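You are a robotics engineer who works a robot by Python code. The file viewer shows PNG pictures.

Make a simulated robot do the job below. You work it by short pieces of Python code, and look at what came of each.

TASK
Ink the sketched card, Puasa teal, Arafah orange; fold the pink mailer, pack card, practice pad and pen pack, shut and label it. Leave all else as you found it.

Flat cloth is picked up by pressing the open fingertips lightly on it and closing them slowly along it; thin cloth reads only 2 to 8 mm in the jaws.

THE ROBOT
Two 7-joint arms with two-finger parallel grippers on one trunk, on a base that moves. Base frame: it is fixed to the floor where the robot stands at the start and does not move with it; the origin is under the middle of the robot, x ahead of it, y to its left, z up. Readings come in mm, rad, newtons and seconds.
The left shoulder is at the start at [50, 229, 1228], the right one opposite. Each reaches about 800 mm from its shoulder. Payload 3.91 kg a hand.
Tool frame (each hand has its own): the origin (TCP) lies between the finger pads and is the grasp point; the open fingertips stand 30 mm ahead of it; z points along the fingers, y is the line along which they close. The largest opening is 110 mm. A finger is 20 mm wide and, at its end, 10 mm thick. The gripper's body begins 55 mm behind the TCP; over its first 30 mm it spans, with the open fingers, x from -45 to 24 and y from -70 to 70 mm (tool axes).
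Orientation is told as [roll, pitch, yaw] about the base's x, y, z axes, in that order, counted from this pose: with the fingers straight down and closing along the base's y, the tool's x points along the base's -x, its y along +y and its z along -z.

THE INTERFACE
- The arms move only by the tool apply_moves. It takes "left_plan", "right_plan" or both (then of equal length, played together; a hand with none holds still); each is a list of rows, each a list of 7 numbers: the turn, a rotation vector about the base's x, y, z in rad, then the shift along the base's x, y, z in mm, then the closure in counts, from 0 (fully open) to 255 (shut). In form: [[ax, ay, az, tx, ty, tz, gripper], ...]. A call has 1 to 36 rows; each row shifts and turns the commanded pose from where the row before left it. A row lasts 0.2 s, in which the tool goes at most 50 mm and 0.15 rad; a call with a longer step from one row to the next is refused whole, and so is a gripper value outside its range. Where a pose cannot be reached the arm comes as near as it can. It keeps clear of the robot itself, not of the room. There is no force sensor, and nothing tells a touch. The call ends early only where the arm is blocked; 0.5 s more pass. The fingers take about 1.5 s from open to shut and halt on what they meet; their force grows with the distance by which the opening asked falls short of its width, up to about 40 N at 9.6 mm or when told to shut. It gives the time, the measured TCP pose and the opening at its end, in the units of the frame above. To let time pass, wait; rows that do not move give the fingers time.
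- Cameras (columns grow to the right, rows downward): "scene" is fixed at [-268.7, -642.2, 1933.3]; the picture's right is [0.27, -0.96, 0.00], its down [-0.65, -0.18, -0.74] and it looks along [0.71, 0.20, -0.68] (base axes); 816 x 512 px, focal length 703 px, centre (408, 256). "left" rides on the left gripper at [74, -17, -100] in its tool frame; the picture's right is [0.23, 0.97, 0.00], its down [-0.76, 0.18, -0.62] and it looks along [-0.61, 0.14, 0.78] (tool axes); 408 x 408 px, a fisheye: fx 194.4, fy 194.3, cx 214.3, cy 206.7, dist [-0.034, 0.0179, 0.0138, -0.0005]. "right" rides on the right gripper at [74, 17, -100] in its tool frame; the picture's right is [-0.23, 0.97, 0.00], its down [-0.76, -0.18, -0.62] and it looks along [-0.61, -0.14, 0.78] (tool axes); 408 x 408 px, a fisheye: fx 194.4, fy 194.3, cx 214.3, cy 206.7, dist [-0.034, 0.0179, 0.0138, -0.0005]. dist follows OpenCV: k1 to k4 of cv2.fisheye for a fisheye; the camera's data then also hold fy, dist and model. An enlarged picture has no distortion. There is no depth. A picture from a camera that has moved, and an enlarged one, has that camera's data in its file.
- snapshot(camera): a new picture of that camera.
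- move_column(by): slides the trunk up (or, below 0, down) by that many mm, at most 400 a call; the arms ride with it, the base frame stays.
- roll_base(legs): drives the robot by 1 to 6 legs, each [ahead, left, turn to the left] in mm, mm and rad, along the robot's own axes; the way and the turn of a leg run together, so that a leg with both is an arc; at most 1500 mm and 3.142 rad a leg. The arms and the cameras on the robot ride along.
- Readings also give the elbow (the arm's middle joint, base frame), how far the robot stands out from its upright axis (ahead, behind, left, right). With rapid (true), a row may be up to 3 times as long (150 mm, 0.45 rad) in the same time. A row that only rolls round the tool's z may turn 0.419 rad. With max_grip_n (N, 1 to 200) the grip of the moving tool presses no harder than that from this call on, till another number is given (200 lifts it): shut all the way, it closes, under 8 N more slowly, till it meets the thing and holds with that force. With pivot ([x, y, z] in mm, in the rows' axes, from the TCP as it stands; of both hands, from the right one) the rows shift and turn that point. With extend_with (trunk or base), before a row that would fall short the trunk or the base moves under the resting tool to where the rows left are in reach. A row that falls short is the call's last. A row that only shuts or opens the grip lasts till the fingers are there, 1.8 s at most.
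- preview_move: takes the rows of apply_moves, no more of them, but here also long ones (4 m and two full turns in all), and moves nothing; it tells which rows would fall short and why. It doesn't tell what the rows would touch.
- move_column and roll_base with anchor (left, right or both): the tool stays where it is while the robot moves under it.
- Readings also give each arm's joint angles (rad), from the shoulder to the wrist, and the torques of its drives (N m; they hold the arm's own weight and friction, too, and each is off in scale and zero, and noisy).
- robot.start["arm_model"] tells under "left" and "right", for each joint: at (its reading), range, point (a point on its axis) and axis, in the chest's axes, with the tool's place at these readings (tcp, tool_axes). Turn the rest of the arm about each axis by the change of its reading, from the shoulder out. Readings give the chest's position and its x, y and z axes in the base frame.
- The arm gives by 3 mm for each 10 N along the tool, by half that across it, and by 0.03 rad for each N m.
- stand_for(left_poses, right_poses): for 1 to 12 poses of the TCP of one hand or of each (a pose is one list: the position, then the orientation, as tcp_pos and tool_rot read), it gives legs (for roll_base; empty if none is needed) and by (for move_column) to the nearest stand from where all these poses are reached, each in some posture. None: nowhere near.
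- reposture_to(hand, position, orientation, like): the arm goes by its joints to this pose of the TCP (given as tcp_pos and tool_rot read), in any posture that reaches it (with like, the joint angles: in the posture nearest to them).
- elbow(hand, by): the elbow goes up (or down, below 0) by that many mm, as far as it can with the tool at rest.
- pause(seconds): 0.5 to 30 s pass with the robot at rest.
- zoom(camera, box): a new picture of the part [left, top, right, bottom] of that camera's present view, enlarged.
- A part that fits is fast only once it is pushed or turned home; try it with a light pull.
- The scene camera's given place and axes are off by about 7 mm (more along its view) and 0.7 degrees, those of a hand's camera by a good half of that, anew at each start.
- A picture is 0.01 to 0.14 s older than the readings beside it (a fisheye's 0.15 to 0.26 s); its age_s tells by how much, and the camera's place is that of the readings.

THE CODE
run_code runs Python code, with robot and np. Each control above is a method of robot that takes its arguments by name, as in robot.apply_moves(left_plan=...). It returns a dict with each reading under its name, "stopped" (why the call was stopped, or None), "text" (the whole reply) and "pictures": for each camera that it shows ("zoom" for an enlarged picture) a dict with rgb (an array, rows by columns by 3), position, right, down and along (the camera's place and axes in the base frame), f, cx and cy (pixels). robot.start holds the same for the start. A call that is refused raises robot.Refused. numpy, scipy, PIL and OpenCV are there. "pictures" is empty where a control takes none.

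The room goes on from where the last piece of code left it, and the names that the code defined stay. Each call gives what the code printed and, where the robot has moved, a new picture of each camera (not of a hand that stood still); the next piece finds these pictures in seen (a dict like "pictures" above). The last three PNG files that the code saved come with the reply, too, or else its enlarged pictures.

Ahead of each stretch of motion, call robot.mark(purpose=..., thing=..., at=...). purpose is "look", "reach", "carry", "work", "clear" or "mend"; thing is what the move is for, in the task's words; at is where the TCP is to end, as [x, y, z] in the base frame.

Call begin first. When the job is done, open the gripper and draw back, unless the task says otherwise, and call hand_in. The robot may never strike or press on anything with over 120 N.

Request:
begin()

```text
The code runs in /workdir/runs/start0.
clock: 0.0
left_tcp_pos: [341.3, 88.5, 1023.0]
left_tool_rot: [0.001, 0.0, 0.0]
left_finger_gap: 109.9
left_joint angles: [2.421, 0.133, -2.52, 2.157, 2.222, -0.625, 1.241]
left_joint torques: [11.47, 1.77, 3.29, -2.89, 0.06, -0.08, -0.07]
left_elbow: [266.3, 259.7, 1449.1]
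right_tcp_pos: [342.5, -590.6, 957.2]
right_tool_rot: [0.0, -0.001, 0.0]
right_finger_gap: 110.1
right_joint angles: [0.059, 1.686, -0.45, 1.511, 1.717, -1.192, -0.117]
right_joint torques: [4.71, 9.75, 8.34, -0.55, -0.03, 0.01, 0.02]
right_elbow: [65.2, -536.5, 1257.9]
trunk travel left (down, up): [-448.0, 55.0]
robot x, y, heading: [-1.4, -0.6, 0.002]
stands out: [387.0, 295.0, 326.0, 660.0]
chest position: [0.2, -0.4, 1227.8]
chest axes: [[1.0, 0.0, 0.0], [0.0, 1.0, 0.0], [0.0, 0.0, 1.0]]
at 0 s; pictures: scene, right, left
```

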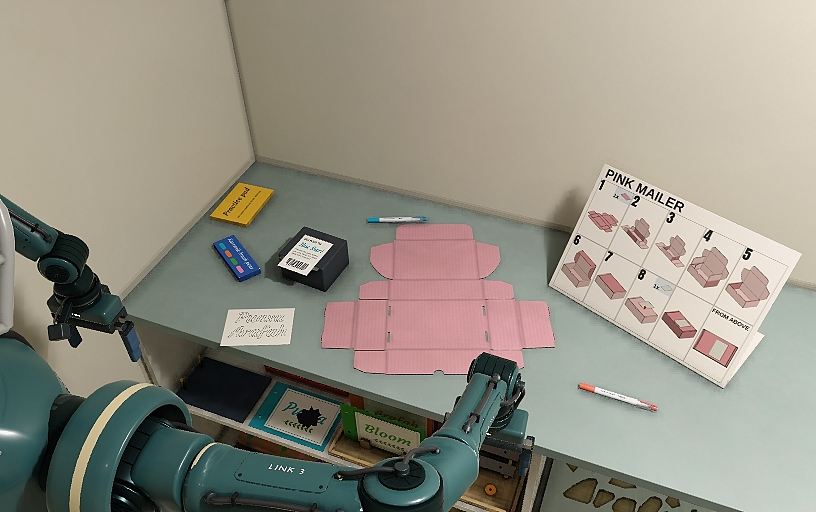

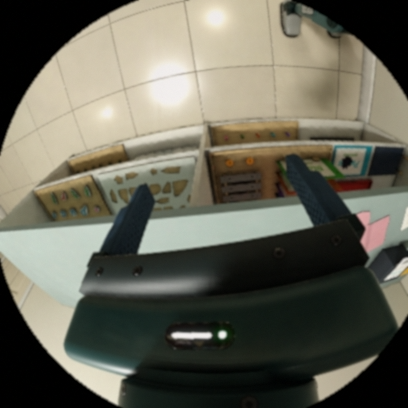

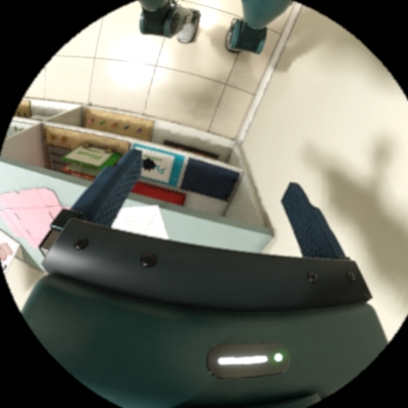

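```python
import numpy as np, cv2, json
from PIL import Image
print(robot.start.keys())
for k,v in robot.start.items():
    if k not in('pictures','text'): print(k,v)
for c,p in robot.start['pictures'].items():
    print(c,{k:v for k,v in p.items() if k!='rgb'})
def Z(cam,box,name):
    r=robot.zoom(camera=cam,box=box)
    p=r['pictures']['zoom']
    Image.fromarray(p['rgb']).save(name)
    print(name,p['rgb'].shape,{k:v for k,v in p.items() if k!='rgb'})
    return p
z1=Z('scene',[540,150,810,400],'a.png')
z2=Z('scene',[200,290,320,365],'b.png')
z3=Z('scene',[300,200,570,390],'c.png')
```

```text
dict_keys(['stopped', 'text', 'clock', 'left_tcp_pos', 'left_tool_rot', 'left_finger_gap', 'left_joint angles', 'left_joint torques', 'left_elbow', 'right_tcp_pos', 'right_tool_rot', 'right_finger_gap', 'right_joint angles', 'right_joint torques', 'right_elbow', 'trunk travel left (down, up)', 'robot x, y, heading', 'stands out', 'chest position', 'chest axes', 'pictures', 'arm_model'])
stopped None
clock 0.0
left_tcp_pos [341.3, 88.5, 1023.0]
left_tool_rot [0.001, 0.0, 0.0]
left_finger_gap 109.9
left_joint angles [2.421, 0.133, -2.52, 2.157, 2.222, -0.625, 1.241]
left_joint torques [11.47, 1.77, 3.29, -2.89, 0.06, -0.08, -0.07]
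left_elbow [266.3, 259.7, 1449.1]
right_tcp_pos [342.5, -590.6, 957.2]
right_tool_rot [0.0, -0.001, 0.0]
right_finger_gap 110.1
right_joint angles [0.059, 1.686, -0.45, 1.511, 1.717, -1.192, -0.117]
right_joint torques [4.71, 9.75, 8.34, -0.55, -0.03, 0.01, 0.02]
right_elbow [65.2, -536.5, 1257.9]
trunk travel left (down, up) [-448.0, 55.0]
robot x, y, heading [-1.4, -0.6, 0.002]
stands out [387.0, 295.0, 326.0, 660.0]
chest position [0.2, -0.4, 1227.8]
chest axes [[1.0, 0.0, 0.0], [0.0, 1.0, 0.0], [0.0, 0.0, 1.0]]
arm_model {'left': {'at': [2.4199, 0.13334, -2.5206, 2.1567, 2.22233, -0.62535, 1.24145], 'range': [[-1.15192, 2.96706], [-0.40143, 2.56563], [-2.56563, 2.56563], [0.03491, 2.51327], [-2.86234, 2.86234], [-2.00713, 2.00713], [-3.00197, 3.00197]], 'point': [[50.0, 164.6, 0.0], [50.0, 229.0, 0.0], [110.9, 241.4, 69.2], [266.2, 258.7, 221.1], [302.6, 201.4, 150.3], [341.2, 88.3, -15.0], [341.2, 88.3, -70.0]], 'axis': [[0.0, -1.0, 0.0], [-0.7507, 0.0, 0.6606], [-0.6547, -0.133, -0.7441], [0.3653, 0.8061, -0.4655], [-0.1893, 0.554, 0.8107], [-0.9462, -0.3234, 0.0], [0.0, 0.0, 1.0]], 'slides': [False, False, False, False, False, False, False], 'tcp': [341.2, 88.3, -205.0], 'tool_axes': [[-1.0, 0.0, 0.0], [0.0, 1.0, 0.0], [0.0, 0.0, -1.0]]}, 'right': {'at': [0.06021, 1.68529, -0.44977, 1.51128, 1.71793, -1.19223, -0.11694], 'range': [[-1.15192, 2.96706], [-0.40143, 2.56563], [-2.56563, 2.56563], [0.03491, 2.51327], [-2.86234, 2.86234], [-2.00713, 2.00713], [-3.00197, 3.00197]], 'point': [[50.0, -164.6, 0.0], [50.0, -229.0, 0.0], [49.4, -321.4, 10.6], [66.4, -538.0, 27.8], [153.7, -568.2, -5.0], [342.0, -590.4, -80.3], [342.0, -590.4, -135.3]], 'axis': [[0.0, -1.0, 0.0], [-0.9982, 0.0, -0.0602], [-0.0069, -0.9935, 0.114], [0.3802, 0.1028, 0.9192], [0.9228, -0.1087, -0.3695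], [-0.117, -0.9931, 0.0], [0.0001, 0.0, -1.0]], 'slides': [False, False, False, False, False, False, False], 'tcp': [342.0, -590.4, -270.3], 'tool_axes': [[-1.0, 0.0003, -0.0001], [0.0003, 1.0, 0.0], [0.0001, 0.0, -1.0]]}}
scene {'position': array([-268.7, -642.2, 1933.3]), 'right': array([ 0.2725, -0.9621,  0.    ]), 'down': array([-0.6512, -0.1845, -0.7361]), 'along': array([ 0.7083,  0.2006, -0.6768]), 'f': 703.4, 'cx': 408.0, 'cy': 256.0, 'age_s': 0.092}
right {'position': array([ 268.4, -573.6, 1058. ]), 'right': array([ 2.276e-01,  9.738e-01, -1.000e-04]), 'down': array([ 0.7623, -0.1781,  0.6223]), 'along': array([ 0.606 , -0.1417, -0.7828]), 'f': 194.4, 'cx': 214.3, 'cy': 206.7, 'fy': 194.3, 'dist': array([-0.034 ,  0.0179,  0.0138, -0.0005]), 'model': 'fisheye', 'age_s': 0.184}
left {'position': array([ 267.9,   72.2, 1121.9]), 'right': array([-0.2293,  0.9734, -0.0011]), 'down': array([0.7609, 0.18  , 0.6234]), 'along': array([ 0.607 ,  0.1421, -0.782 ]), 'f': 194.4, 'cx': 214.3, 'cy': 206.7, 'fy': 194.3, 'dist': array([-0.034 ,  0.0179,  0.0138, -0.0005]), 'model': 'fisheye', 'age_s': 0.199}
a.png (512, 816, 3) {'position': array([-268.7, -642.2, 1933.3]), 'right': array([ 0.2725, -0.9621,  0.    ]), 'down': array([-0.6512, -0.1845, -0.7361]), 'along': array([ 0.7083,  0.2006, -0.6768]), 'f': 1440.5, 'cx': -19.6, 'cy': 217.1, 'age_s': 0.092}
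b.png (512, 816, 3) {'position': array([-268.7, -642.2, 1933.3]), 'right': array([ 0.2725, -0.9621,  0.    ]), 'down': array([-0.6512, -0.1845, -0.7361]), 'along': array([ 0.7083,  0.2006, -0.6768]), 'f': 4782.8, 'cx': 1414.4, 'cy': -230.2, 'age_s': 0.092}
c.png (512, 816, 3) {'position': array([-268.7, -642.2, 1933.3]), 'right': array([ 0.2725, -0.9621,  0.    ]), 'down': array([-0.6512, -0.1845, -0.7361]), 'along': array([ 0.7083,  0.2006, -0.6768]), 'f': 1895.4, 'cx': 335.2, 'cy': 150.9, 'age_s': 0.092}
at 0 s; pictures: a.png, b.png, c.png
```

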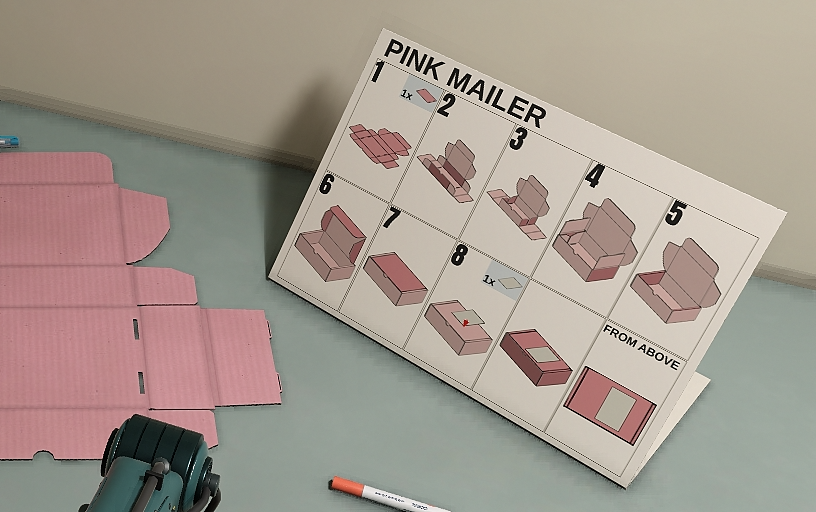

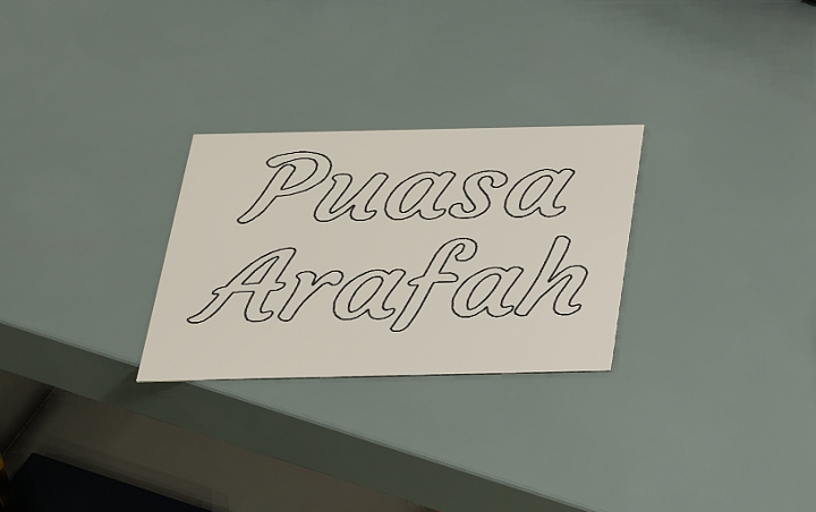

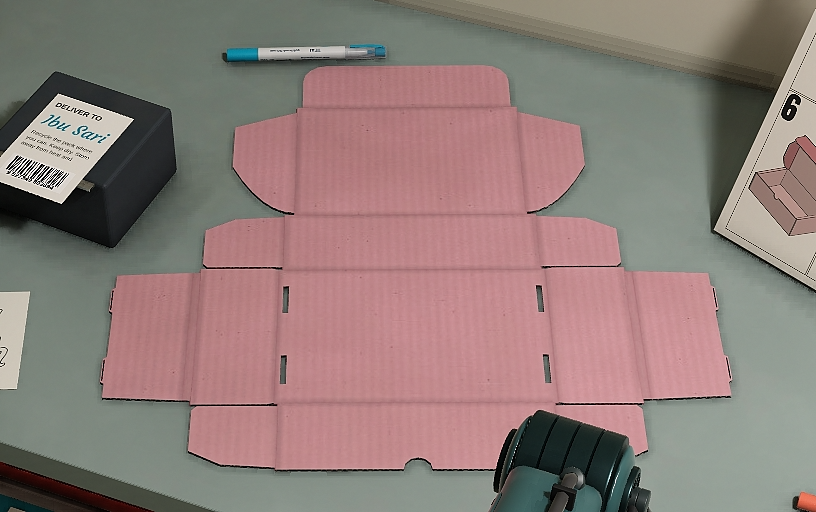

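```python
z1=Z('scene',[570,185,720,285],'a.png')
z2=Z('scene',[660,230,800,320],'b.png')
z3=Z('scene',[545,235,685,335],'c.png')
```

```text
a.png (512, 816, 3) {'position': array([-268.7, -642.2, 1933.3]), 'right': array([ 0.2725, -0.9621,  0.    ]), 'down': array([-0.6512, -0.1845, -0.7361]), 'along': array([ 0.7083,  0.2006, -0.6768]), 'f': 3601.2, 'cx': -805.4, 'cy': 363.5, 'age_s': 0.092}
b.png (512, 816, 3) {'position': array([-268.7, -642.2, 1933.3]), 'right': array([ 0.2725, -0.9621,  0.    ]), 'down': array([-0.6512, -0.1845, -0.7361]), 'along': array([ 0.7083,  0.2006, -0.6768]), 'f': 4001.3, 'cx': -1423.8, 'cy': 147.9, 'age_s': 0.092}
c.png (512, 816, 3) {'position': array([-268.7, -642.2, 1933.3]), 'right': array([ 0.2725, -0.9621,  0.    ]), 'down': array([-0.6512, -0.1845, -0.7361]), 'along': array([ 0.7083,  0.2006, -0.6768]), 'f': 3601.2, 'cx': -651.8, 'cy': 107.5, 'age_s': 0.092}
at 0 s; pictures: a.png, b.png, c.png
```

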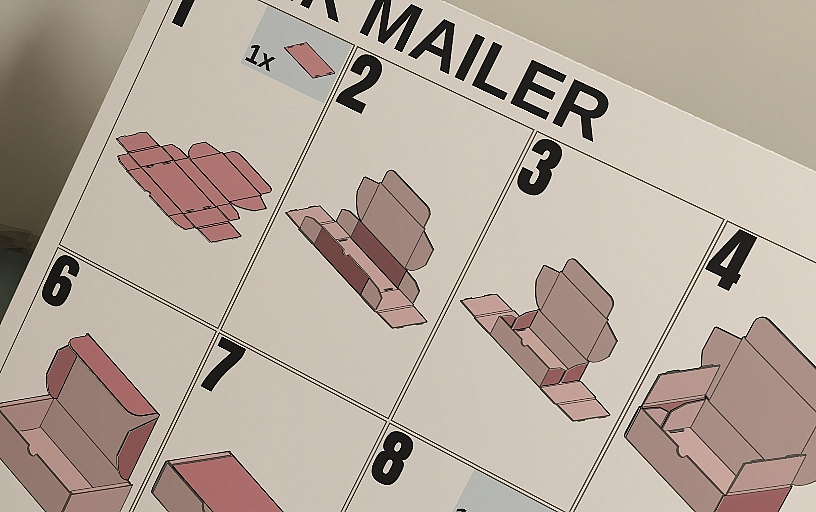

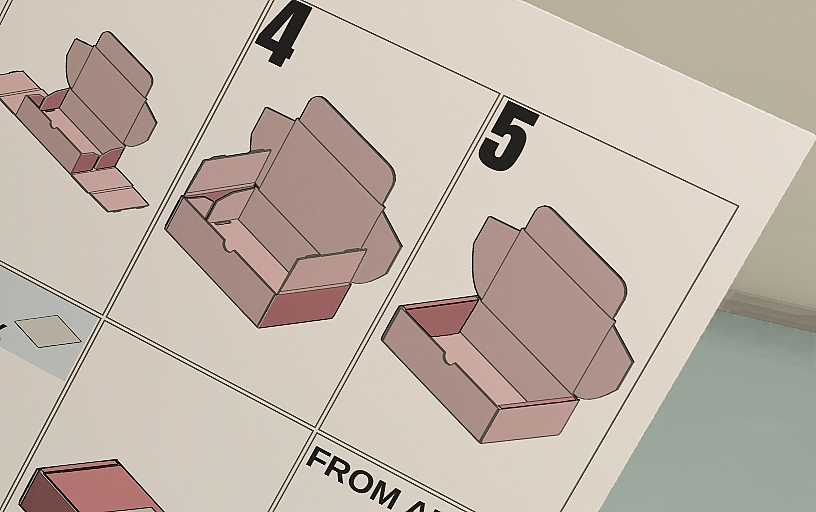

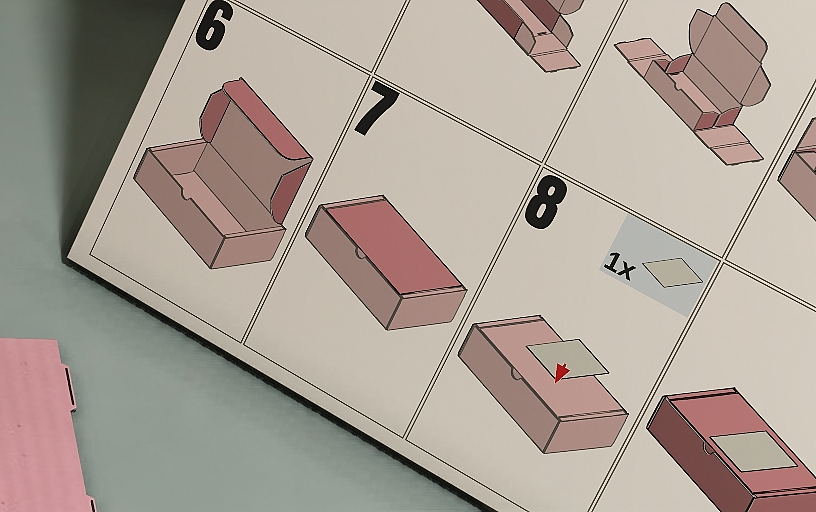

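```python
z1=Z('scene',[630,280,770,385],'a.png')
z2=Z('scene',[195,175,365,300],'b.png')
z3=Z('scene',[555,360,685,435],'c.png')
```

```text
a.png (512, 816, 3) {'position': array([-268.7, -642.2, 1933.3]), 'right': array([ 0.2725, -0.9621,  0.    ]), 'down': array([-0.6512, -0.1845, -0.7361]), 'along': array([ 0.7083,  0.2006, -0.6768]), 'f': 3429.7, 'cx': -1015.8, 'cy': -117.0, 'age_s': 0.092}
b.png (512, 816, 3) {'position': array([-268.7, -642.2, 1933.3]), 'right': array([ 0.2725, -0.9621,  0.    ]), 'down': array([-0.6512, -0.1845, -0.7361]), 'along': array([ 0.7083,  0.2006, -0.6768]), 'f': 2880.9, 'cx': 932.3, 'cy': 331.8, 'age_s': 0.092}
c.png (512, 816, 3) {'position': array([-268.7, -642.2, 1933.3]), 'right': array([ 0.2725, -0.9621,  0.    ]), 'down': array([-0.6512, -0.1845, -0.7361]), 'along': array([ 0.7083,  0.2006, -0.6768]), 'f': 4414.9, 'cx': -922.7, 'cy': -632.2, 'age_s': 0.092}
at 0 s; pictures: a.png, b.png, c.png
```

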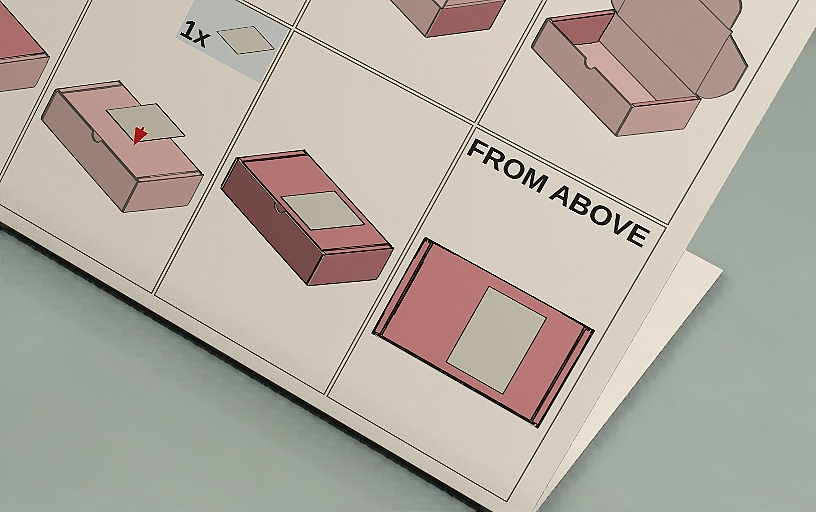

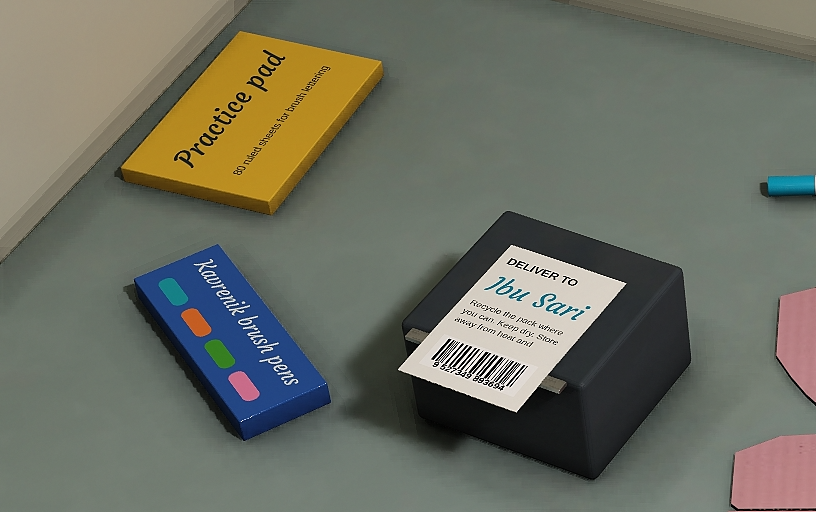

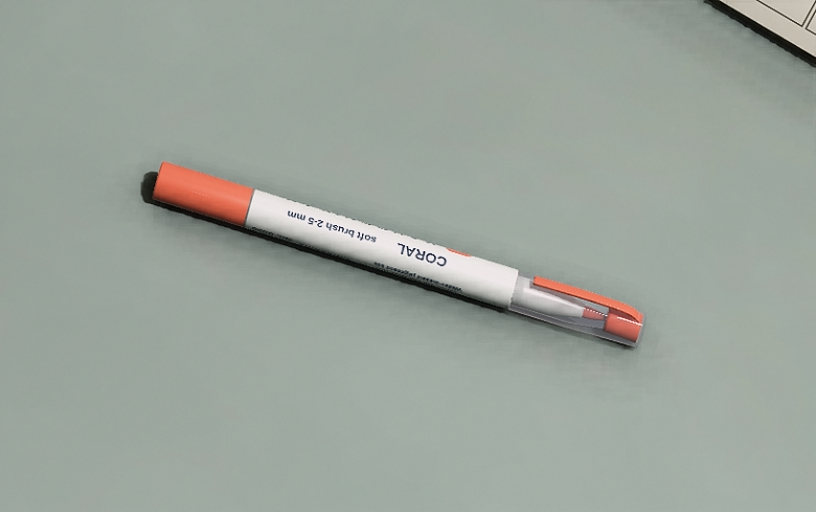

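```python
z1=Z('scene',[355,195,440,245],'a.png')
z2=Z('scene',[265,220,355,300],'b.png')
z3=Z('scene',[160,340,460,500],'c.png')
```

```text
a.png (512, 816, 3) {'position': array([-268.7, -642.2, 1933.3]), 'right': array([ 0.2725, -0.9621,  0.    ]), 'down': array([-0.6512, -0.1845, -0.7361]), 'along': array([ 0.7083,  0.2006, -0.6768]), 'f': 6752.2, 'cx': 508.8, 'cy': 601.6, 'age_s': 0.092}
b.png (512, 816, 3) {'position': array([-268.7, -642.2, 1933.3]), 'right': array([ 0.2725, -0.9621,  0.    ]), 'down': array([-0.6512, -0.1845, -0.7361]), 'along': array([ 0.7083,  0.2006, -0.6768]), 'f': 4501.5, 'cx': 1035.2, 'cy': 230.4, 'age_s': 0.092}
c.png (512, 816, 3) {'position': array([-268.7, -642.2, 1933.3]), 'right': array([ 0.2725, -0.9621,  0.    ]), 'down': array([-0.6512, -0.1845, -0.7361]), 'along': array([ 0.7083,  0.2006, -0.6768]), 'f': 1913.1, 'cx': 674.6, 'cy': -184.3, 'age_s': 0.092}
at 0 s; pictures: a.png, b.png, c.png
```

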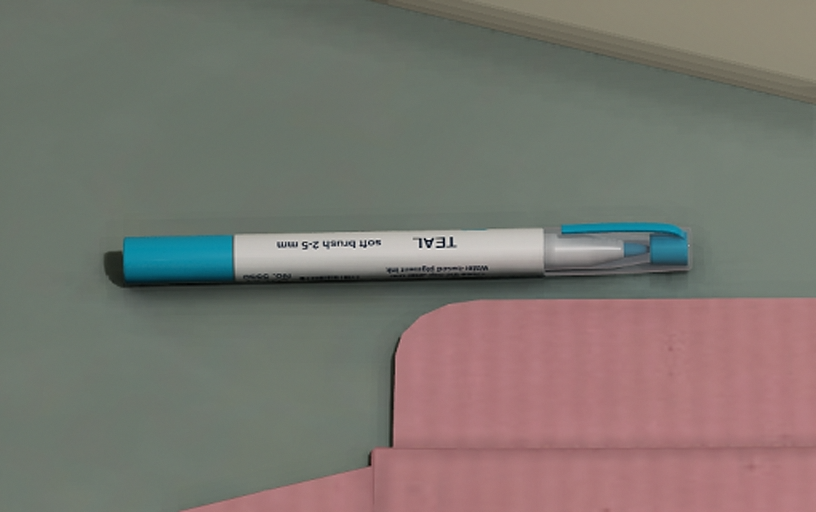

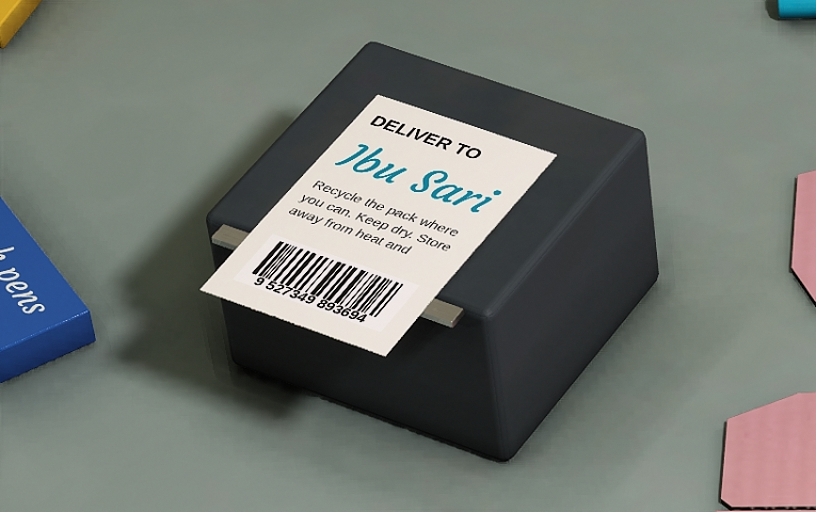

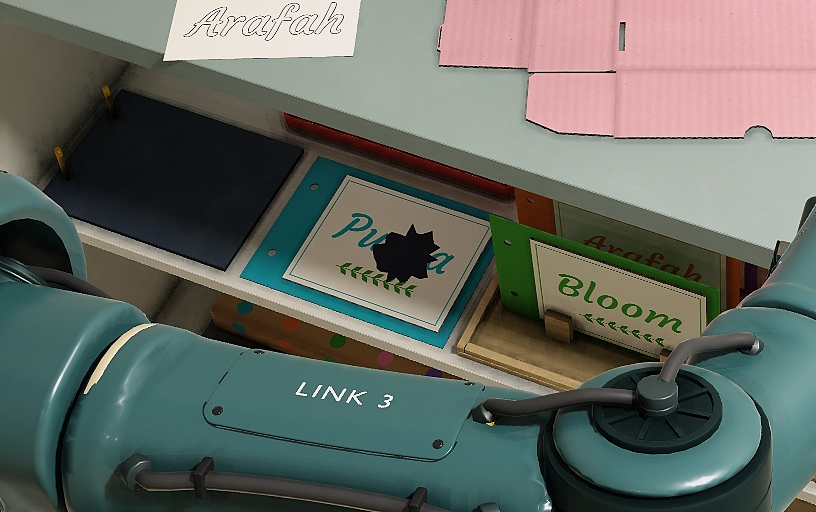

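```python
zl1=Z('left',[90,170,190,250],'a.png')
zl2=Z('left',[0,160,110,280],'b.png')
zr1=Z('right',[320,180,408,290],'c.png')
```

```text
a.png (408, 408, 3) {'position': array([ 267.9,   72.2, 1121.9]), 'right': array([-0.2293,  0.9734, -0.0011]), 'down': array([0.7609, 0.18  , 0.6234]), 'along': array([ 0.607 ,  0.1421, -0.782 ]), 'f': 632.8, 'cx': 487.6, 'cy': 190.2, 'age_s': 0.199}
b.png (408, 408, 3) {'position': array([ 267.9,   72.2, 1121.9]), 'right': array([-0.2293,  0.9734, -0.0011]), 'down': array([0.7609, 0.18  , 0.6234]), 'along': array([ 0.607 ,  0.1421, -0.782 ]), 'f': 158.2, 'cx': 338.9, 'cy': 68.7, 'age_s': 0.199}
c.png (408, 408, 3) {'position': array([ 268.4, -573.6, 1058. ]), 'right': array([ 2.276e-01,  9.738e-01, -1.000e-04]), 'down': array([ 0.7623, -0.1781,  0.6223]), 'along': array([ 0.606 , -0.1417, -0.7828]), 'f': 371.5, 'cx': -228.7, 'cy': 107.1, 'age_s': 0.184}
at 0 s; pictures: a.png, b.png, c.png
```

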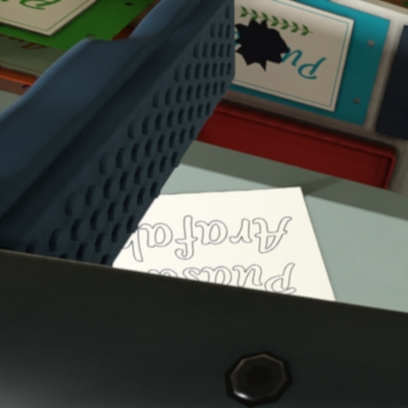

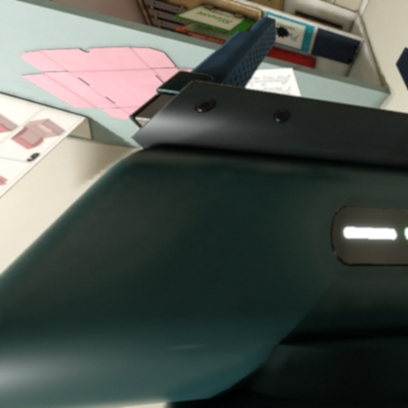

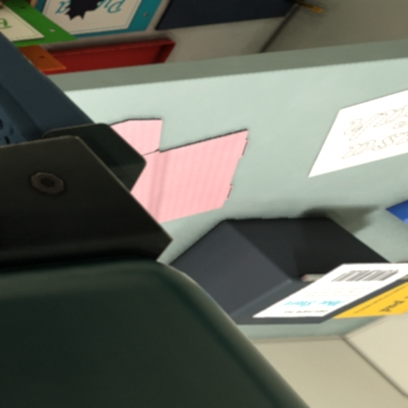

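```python
S0=robot.start['pictures']['scene']
def mk(base,f,cx,cy):
    d={k:base[k] for k in('position','right','down','along')}; d.update(f=f,cx=cx,cy=cy); return d
def ray(p,u,v):
    if p.get('model')=='fisheye':
        K=np.array([[p['f'],0,p['cx']],[0,p['fy'],p['cy']],[0,0,1]])
        x,y=cv2.fisheye.undistortPoints(np.array([[[u,v]]],float),K,np.array(p['dist'],float))[0,0]
    else:
        x=(u-p['cx'])/p['f']; y=(v-p['cy'])/p['f']
    d=np.array(p['along'])+x*np.array(p['right'])+y*np.array(p['down'])
    return np.array(p['position'],float),d/np.linalg.norm(d)
def onz(p,u,v,z):
    o,d=ray(p,u,v); return o+d*(z-o[2])/d[2]
def tri(*obs):
    A=np.zeros((3,3));b=np.zeros(3);rs=[ray(*o) for o in obs]
    for o,d in rs:
        M=np.eye(3)-np.outer(d,d);A+=M;b+=M@o
    X=np.linalg.solve(A,b)
    return X,[round(float(np.linalg.norm(np.cross(X-o,d))),1) for o,d in rs]
def proj(p,X):
    X=np.atleast_2d(np.array(X,float))-np.array(p['position'])
    c=np.stack([X@np.array(p['right']),X@np.array(p['down']),X@np.array(p['along'])],1)
    if p.get('model')=='fisheye':
        r=np.hypot(c[:,0],c[:,1]);th=np.arctan2(r,c[:,2]);k=p['dist']
        td=th*(1+k[0]*th**2+k[1]*th**4+k[2]*th**6+k[3]*th**8)
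        s=td/np.maximum(r,1e-9)
        return np.stack([p['cx']+p['f']*c[:,0]*s,p['cy']+p['fy']*c[:,1]*s],1)
    return np.stack([p['cx']+p['f']*c[:,0]/c[:,2],p['cy']+p['f']*c[:,1]/c[:,2]],1)
np.set_printoptions(precision=1,suppress=True)
sb=mk(S0,4782.8,1414.4,-230.2); sc=mk(S0,1895.4,335.2,150.9)
print(tri((sb,137,381),(zl1,300,187)))
print(tri((sb,610,370),(zr1,340,108)))
print(tri((sb,644,125),(zr1,309,177)))
print(tri((sc,102,398),(zr1,248,129)))
print(tri((sc,188,452),(zr1,162,119)))
print(tri((sc,731,397),(zl2,22,76)))
sl=mk(S0,4501.5,1035.2,230.4)
print('label',tri((sl,387,356),(zr1,342,265)),tri((sl,557,155),(zr1,252,318)))
```

```text
(array([559.3,   7.9, 779.5]), [1.1, 1.1])
(array([ 574. , -147.4,  812. ]), [3.3, 3.3])
(array([ 670.9, -117.7,  812.8]), [3.5, 3.5])
(array([ 581. , -214.6,  814.7]), [3.6, 3.6])
(array([ 548.8, -295.1,  816.1]), [3.5, 3.5])
(array([ 725.2, -677.3,  808.1]), [1.7, 1.7])
label (array([ 709.2, -137.3,  881.7]), [3.3, 3.3]) (array([ 820.1, -156.5,  882. ]), [3.3, 3.3])
at 0 s; pictures: none, as the robot has not moved
```

```python
def ortho(p,x0,x1,y0,y1,z,s=1.0,grid=50,name=None):
    # up = +x, left = +y
    H=int((x1-x0)*s);W=int((y1-y0)*s)
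    xs=x1-(np.arange(H)+.5)/s; ys=y1-(np.arange(W)+.5)/s
    X,Y=np.meshgrid(xs,ys,indexing='ij')
    uv=proj(p,np.stack([X.ravel(),Y.ravel(),np.full(X.size,z)],1)).reshape(H,W,2).astype(np.float32)
    im=cv2.remap(np.ascontiguousarray(p['rgb']),uv[...,0]-.5,uv[...,1]-.5,cv2.INTER_CUBIC)
    if grid:
        ov=im.copy()
        for x in np.arange(np.ceil(x0/grid)*grid,x1,grid):
            r=int((x1-x)*s);cv2.line(ov,(0,r),(W,r),(255,255,0),1)
        for y in np.arange(np.ceil(y0/grid)*grid,y1,grid):
            c=int((y1-y)*s);cv2.line(ov,(c,0),(c,H),(255,255,0),1)
        im=cv2.addWeighted(ov,.3,im,.7,0)
        for x in np.arange(np.ceil(x0/grid)*grid,x1,grid):
            cv2.putText(im,'%d'%x,(0,int((x1-x)*s)),0,.35,(255,0,0),1)
        for y in np.arange(np.ceil(y0/grid)*grid,y1,grid):
            cv2.putText(im,'%d'%y,(int((y1-y)*s),10),0,.35,(255,0,0),1)
    if name: Image.fromarray(im).save(name)
    return im
ortho(S0,450,1200,-1100,300,802,0.95,name='a.png');
```

```text
at 0 s; pictures: a.png
```

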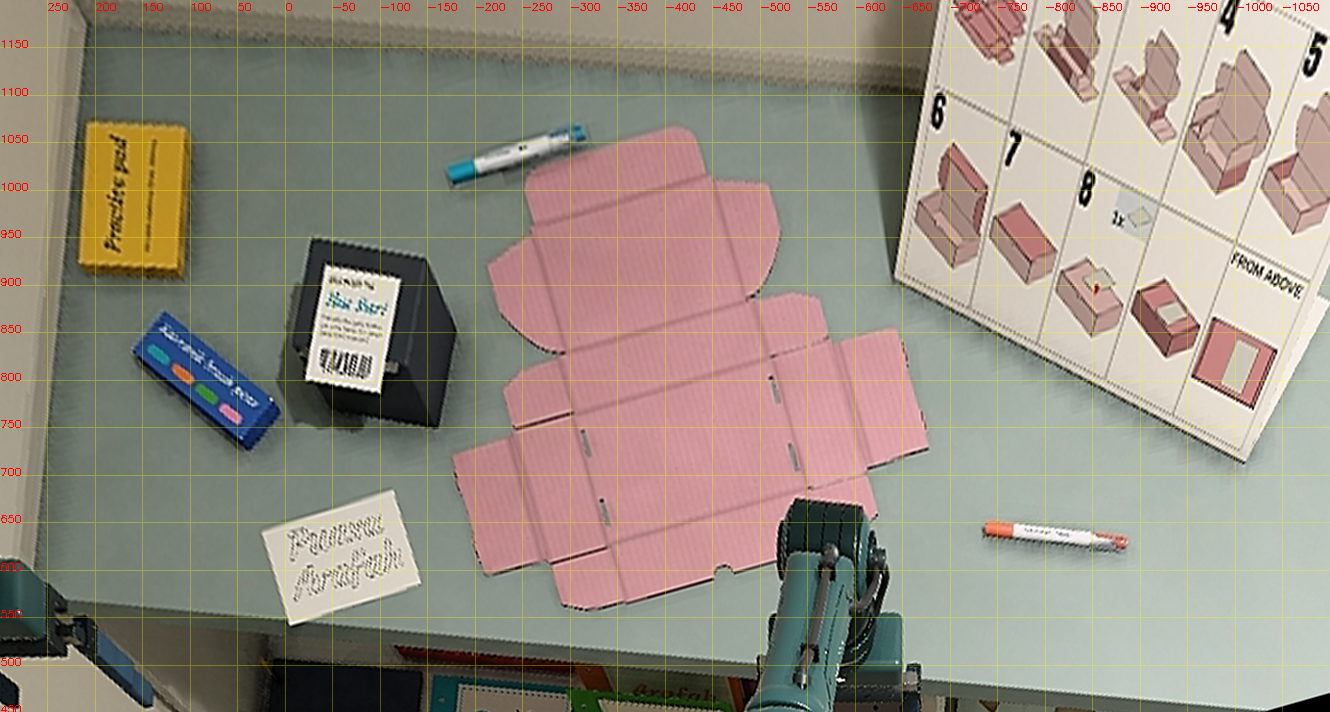

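```python
from scipy.spatial.transform import Rotation as Rot
R0=np.diag([-1.,1,-1])
def rpy2R(r): return Rot.from_euler('xyz',r).as_matrix()@R0
def R2rpy(R): return Rot.from_matrix(R@R0.T).as_euler('xyz')
def axes(z,y=None,x=None):
    z=np.array(z,float);z/=np.linalg.norm(z)
    if y is not None:
        y=np.array(y,float);y-=z*(y@z);y/=np.linalg.norm(y);x=np.cross(y,z)
    else:
        x=np.array(x,float);x-=z*(x@z);x/=np.linalg.norm(x);y=np.cross(z,x)
    return np.stack([x,y,z],1)
def pose(p,R): return [float(v) for v in list(p)+list(R2rpy(R))]
np.set_printoptions(precision=3,suppress=True)
a=np.array([.31,-.95,0]);n=np.array([.95,.31,0]);dn=np.array([0,0,-1.])
for hand in('left','right'):
  for tilt in(0,30,45):
    t=np.radians(tilt)
    R=axes(dn*np.cos(t)+a*np.sin(t),y=n)
    P=np.array([1027,-215,807])-R[:,2]*22
    try:
        r=robot.stand_for(**{hand+'_poses':[pose(P,R)]})
        print(hand,tilt,r['text'] if r else r)
    except Exception as e: print(e)
z=Z('left',[120,0,290,110],'a.png')
z=Z('scene',[60,280,170,375],'b.png')
z=Z('left',[250,160,380,290],'c.png')
```

```text
left 0 legs: [[225.0, -150.0, 0.0], [0.0, 0.0, -1.571]]
by: -200.0
left 30 legs: [[225.0, -150.0, 0.0], [0.0, 0.0, -1.047]]
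by: -200.0
left 45 legs: [[225.0, -150.0, 0.0], [0.0, 0.0, -1.047]]
by: -200.0
right 0 legs: [[225.0, -150.0, 0.0], [0.0, 0.0, 1.047]]
by: -200.0
right 30 legs: [[225.0, 0.0, 0.0], [0.0, 0.0, 1.047]]
by: -200.0
right 45 legs: [[225.0, 0.0, 0.0], [0.0, 0.0, 1.047]]
by: -200.0
a.png (408, 408, 3) {'position': array([ 267.9,   72.2, 1121.9]), 'right': array([-0.229,  0.973, -0.001]), 'down': array([0.761, 0.18 , 0.623]), 'along': array([ 0.607,  0.142, -0.782]), 'f': 142.9, 'cx': 306.4, 'cy': 306.4, 'age_s': 0.199}
b.png (512, 816, 3) {'position': array([-268.7, -642.2, 1933.3]), 'right': array([ 0.273, -0.962,  0.   ]), 'down': array([-0.651, -0.184, -0.736]), 'along': array([ 0.708,  0.201, -0.677]), 'f': 3790.7, 'cx': 1987.1, 'cy': -129.3, 'age_s': 0.092}
c.png (408, 408, 3) {'position': array([ 267.9,   72.2, 1121.9]), 'right': array([-0.229,  0.973, -0.001]), 'down': array([0.761, 0.18 , 0.623]), 'along': array([ 0.607,  0.142, -0.782]), 'f': 374.9, 'cx': -70.1, 'cy': 146.9, 'age_s': 0.199}
at 0 s; pictures: scene, a.png, b.png, c.png
```

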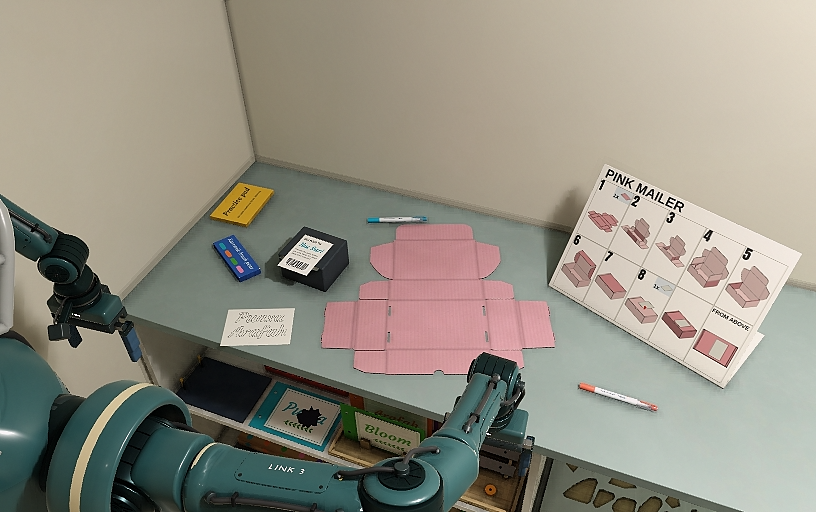

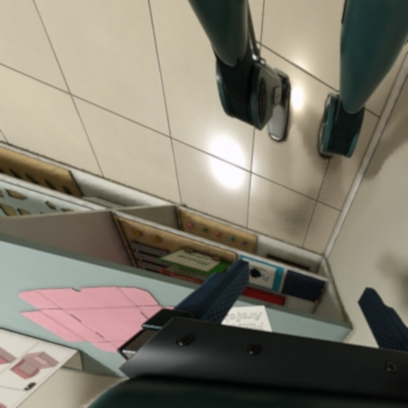

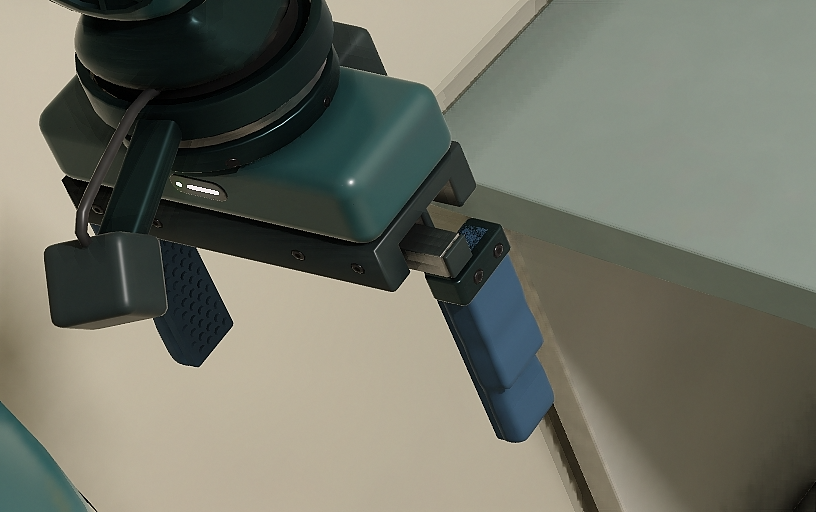

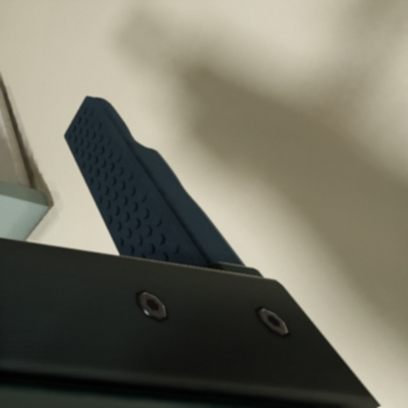

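```python
L0=robot.start['pictures']['left']; Rr0=robot.start['pictures']['right']
za=mk(L0,142.9,306.4,306.4)
print('toe',onz(za,278,141,15),'heel',onz(za,283,74,15))
print('shelf foot',onz(za,320,257,0),onz(za,180,207,0),onz(za,0,142,0))
print('wall',onz(za,330,250,0),onz(za,408,62,0))
for x in(1100,1300,1600):
    r=robot.stand_for(left_poses=[[x,-200,900,0,0,0]])
    print(x,r['text'] if r else r)
z=Z('right',[240,0,400,110],'a.png')
z=Z('left',[125,0,275,75],'b.png')
z=Z('scene',[0,200,300,512],'c.png')
```

```text
toe [  99.926 -119.012   15.   ] heel [ -97.589 -118.913   15.   ]
shelf foot [630.171 266.207   0.   ] [ 527.024 -707.451    0.   ] [  435.247 -1540.834     0.   ]
wall [561.208 325.134   0.   ] [-252.335  391.556    0.   ]
1100 legs: None
by: None
1300 legs: None
by: None
1600 legs: None
by: None
a.png (408, 408, 3) {'position': array([ 268.4, -573.6, 1058. ]), 'right': array([ 0.228,  0.974, -0.   ]), 'down': array([ 0.762, -0.178,  0.622]), 'along': array([ 0.606, -0.142, -0.783]), 'f': 204.3, 'cx': -30.1, 'cy': 437.8, 'age_s': 0.184}
b.png (408, 408, 3) {'position': array([ 267.9,   72.2, 1121.9]), 'right': array([-0.229,  0.973, -0.001]), 'down': array([0.761, 0.18 , 0.623]), 'along': array([ 0.607,  0.142, -0.782]), 'f': 151.3, 'cx': 324.2, 'cy': 324.2, 'age_s': 0.199}
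c.png (512, 816, 3) {'position': array([-268.7, -642.2, 1933.3]), 'right': array([ 0.273, -0.962,  0.   ]), 'down': array([-0.651, -0.184, -0.736]), 'along': array([ 0.708,  0.201, -0.677]), 'f': 1154.2, 'cx': 669.5, 'cy': 91.9, 'age_s': 0.092}
at 0 s; pictures: scene, a.png, b.png, c.png
```

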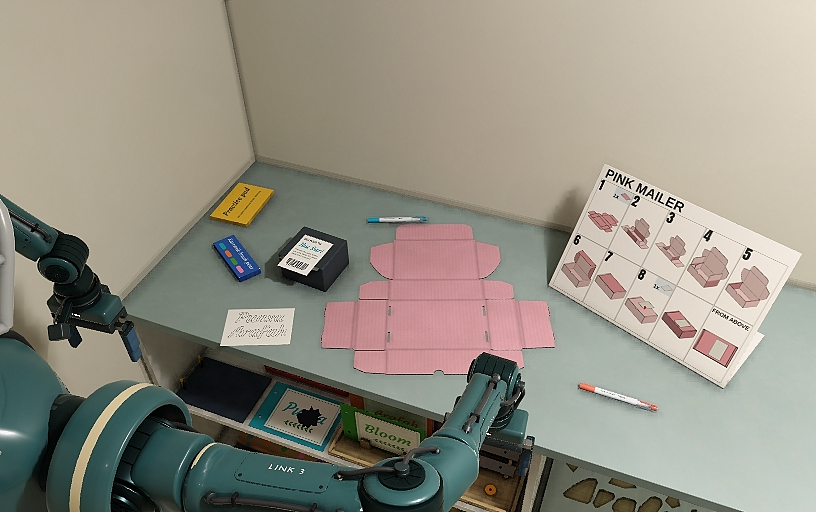

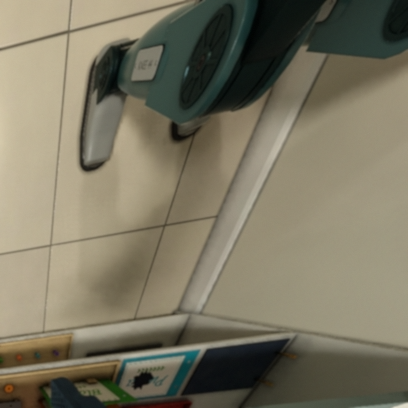

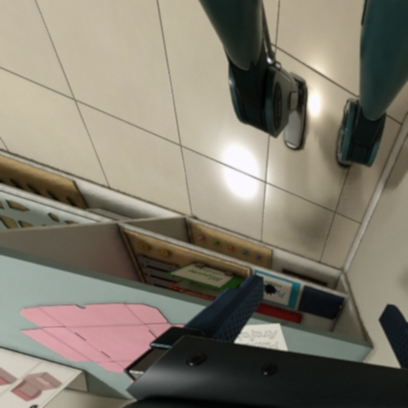

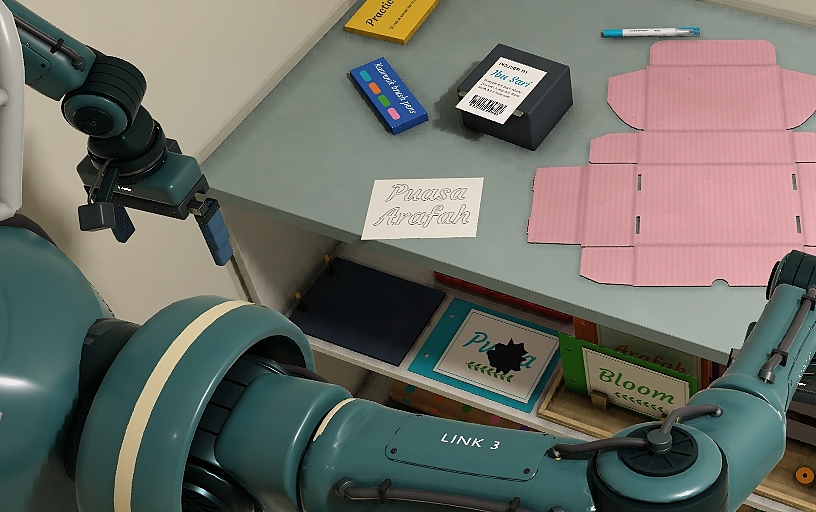

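```python
AM=robot.start['arm_model']
def fk(hand,q,full=False):
    m=AM[hand];T=np.eye(4);pts=[]
    for i in range(7):
        ax=np.array(m['axis'][i]);ax=ax/np.linalg.norm(ax);p=np.array(m['point'][i])
        pts.append(T[:3,:3]@p+T[:3,3])
        Ri=Rot.from_rotvec(ax*(q[i]-m['at'][i])).as_matrix()
        Ti=np.eye(4);Ti[:3,:3]=Ri;Ti[:3,3]=p-Ri@p
        T=T@Ti
    P=T[:3,:3]@np.array(m['tcp'])+T[:3,3];R=T[:3,:3]@np.array(m['tool_axes']).T
    return (P,R,np.array(pts)) if full else (P,R)
for h in('left','right'):
    print(h,fk(h,np.zeros(7),True))
for x in(700,750,800,850,900,950,1000):
    r=robot.stand_for(left_poses=[[x,-100,830,0,0,0]],right_poses=[[x,-500,830,0,0,0]])
    print(x,r['text'].replace('\n',' ') if r else r)
for x in(900,950,1000,1050,1100):
    r=robot.stand_for(left_poses=[[x,-100,830,0,-.8,0]],right_poses=[[x,-500,830,0,-.8,0]])
    print(x,r['text'].replace('\n',' ') if r else r)
```

```text
left (array([  50.242,  229.022, -800.024]), array([[-1.,  0.,  0.],
       [ 0.,  1.,  0.],
       [-0.,  0., -1.]]), array([[  50.   ,  164.6  ,    0.   ],
       [  50.   ,  229.   ,    0.   ],
       [  50.001,  229.035,  -93.012],
       [  70.033,  229.077, -310.013],
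       [  50.085,  229.018, -406.05 ],
       [  50.228,  228.995, -610.024],
       [  50.232,  229.003, -665.024]]))
right (array([  50.122, -228.916, -800.01 ]), array([[-1., -0.,  0.],
       [-0.,  1.,  0.],
       [-0.,  0., -1.]]), array([[  50.   , -164.6  ,    0.   ],
       [  50.   , -229.   ,    0.   ],
       [  50.042, -228.991,  -93.008],
       [  70.042, -228.981, -310.034],
       [  50.053, -228.912, -406.001],
       [  50.141, -228.923, -610.01 ],
       [  50.135, -228.921, -665.01 ]]))
700 legs: [[225.0, -225.0, 0.0]] by: 0.0
750 legs: [[225.0, -225.0, 0.0]] by: -200.0
800 legs: [[225.0, -225.0, 0.0]] by: -200.0
850 legs: None by: None
900 legs: None by: None
950 legs: None by: None
1000 legs: None by: None
900 legs: [[225.0, -225.0, 0.0]] by: -300.0
950 legs: [[225.0, -225.0, 0.0]] by: -300.0
1000 legs: None by: None
1050 legs: None by: None
1100 legs: None by: None
at 0 s; pictures: scene
```

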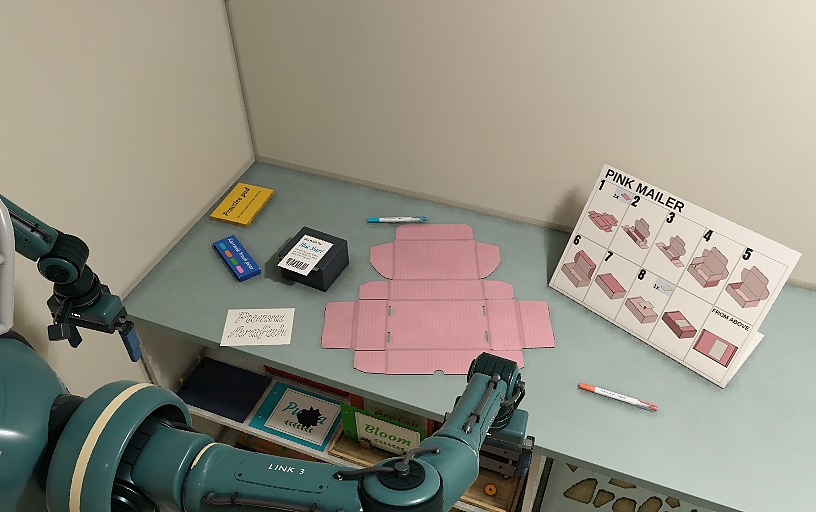

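```python
m1=Z('scene',[312,290,422,380],'a.png')
m2=Z('scene',[350,218,460,305],'b.png')
m3=Z('scene',[460,275,570,362],'c.png')
```

```text
a.png (512, 816, 3) {'position': array([-268.7, -642.2, 1933.3]), 'right': array([ 0.273, -0.962,  0.   ]), 'down': array([-0.651, -0.184, -0.736]), 'along': array([ 0.708,  0.201, -0.677]), 'f': 4001.3, 'cx': 641.2, 'cy': -193.4, 'age_s': 0.092}
b.png (512, 816, 3) {'position': array([-268.7, -642.2, 1933.3]), 'right': array([ 0.273, -0.962,  0.   ]), 'down': array([-0.651, -0.184, -0.736]), 'along': array([ 0.708,  0.201, -0.677]), 'f': 4139.3, 'cx': 425.7, 'cy': 223.6, 'age_s': 0.092}
c.png (512, 816, 3) {'position': array([-268.7, -642.2, 1933.3]), 'right': array([ 0.273, -0.962,  0.   ]), 'down': array([-0.651, -0.184, -0.736]), 'along': array([ 0.708,  0.201, -0.677]), 'f': 4139.3, 'cx': -221.7, 'cy': -111.8, 'age_s': 0.092}
at 0 s; pictures: a.png, b.png, c.png
```

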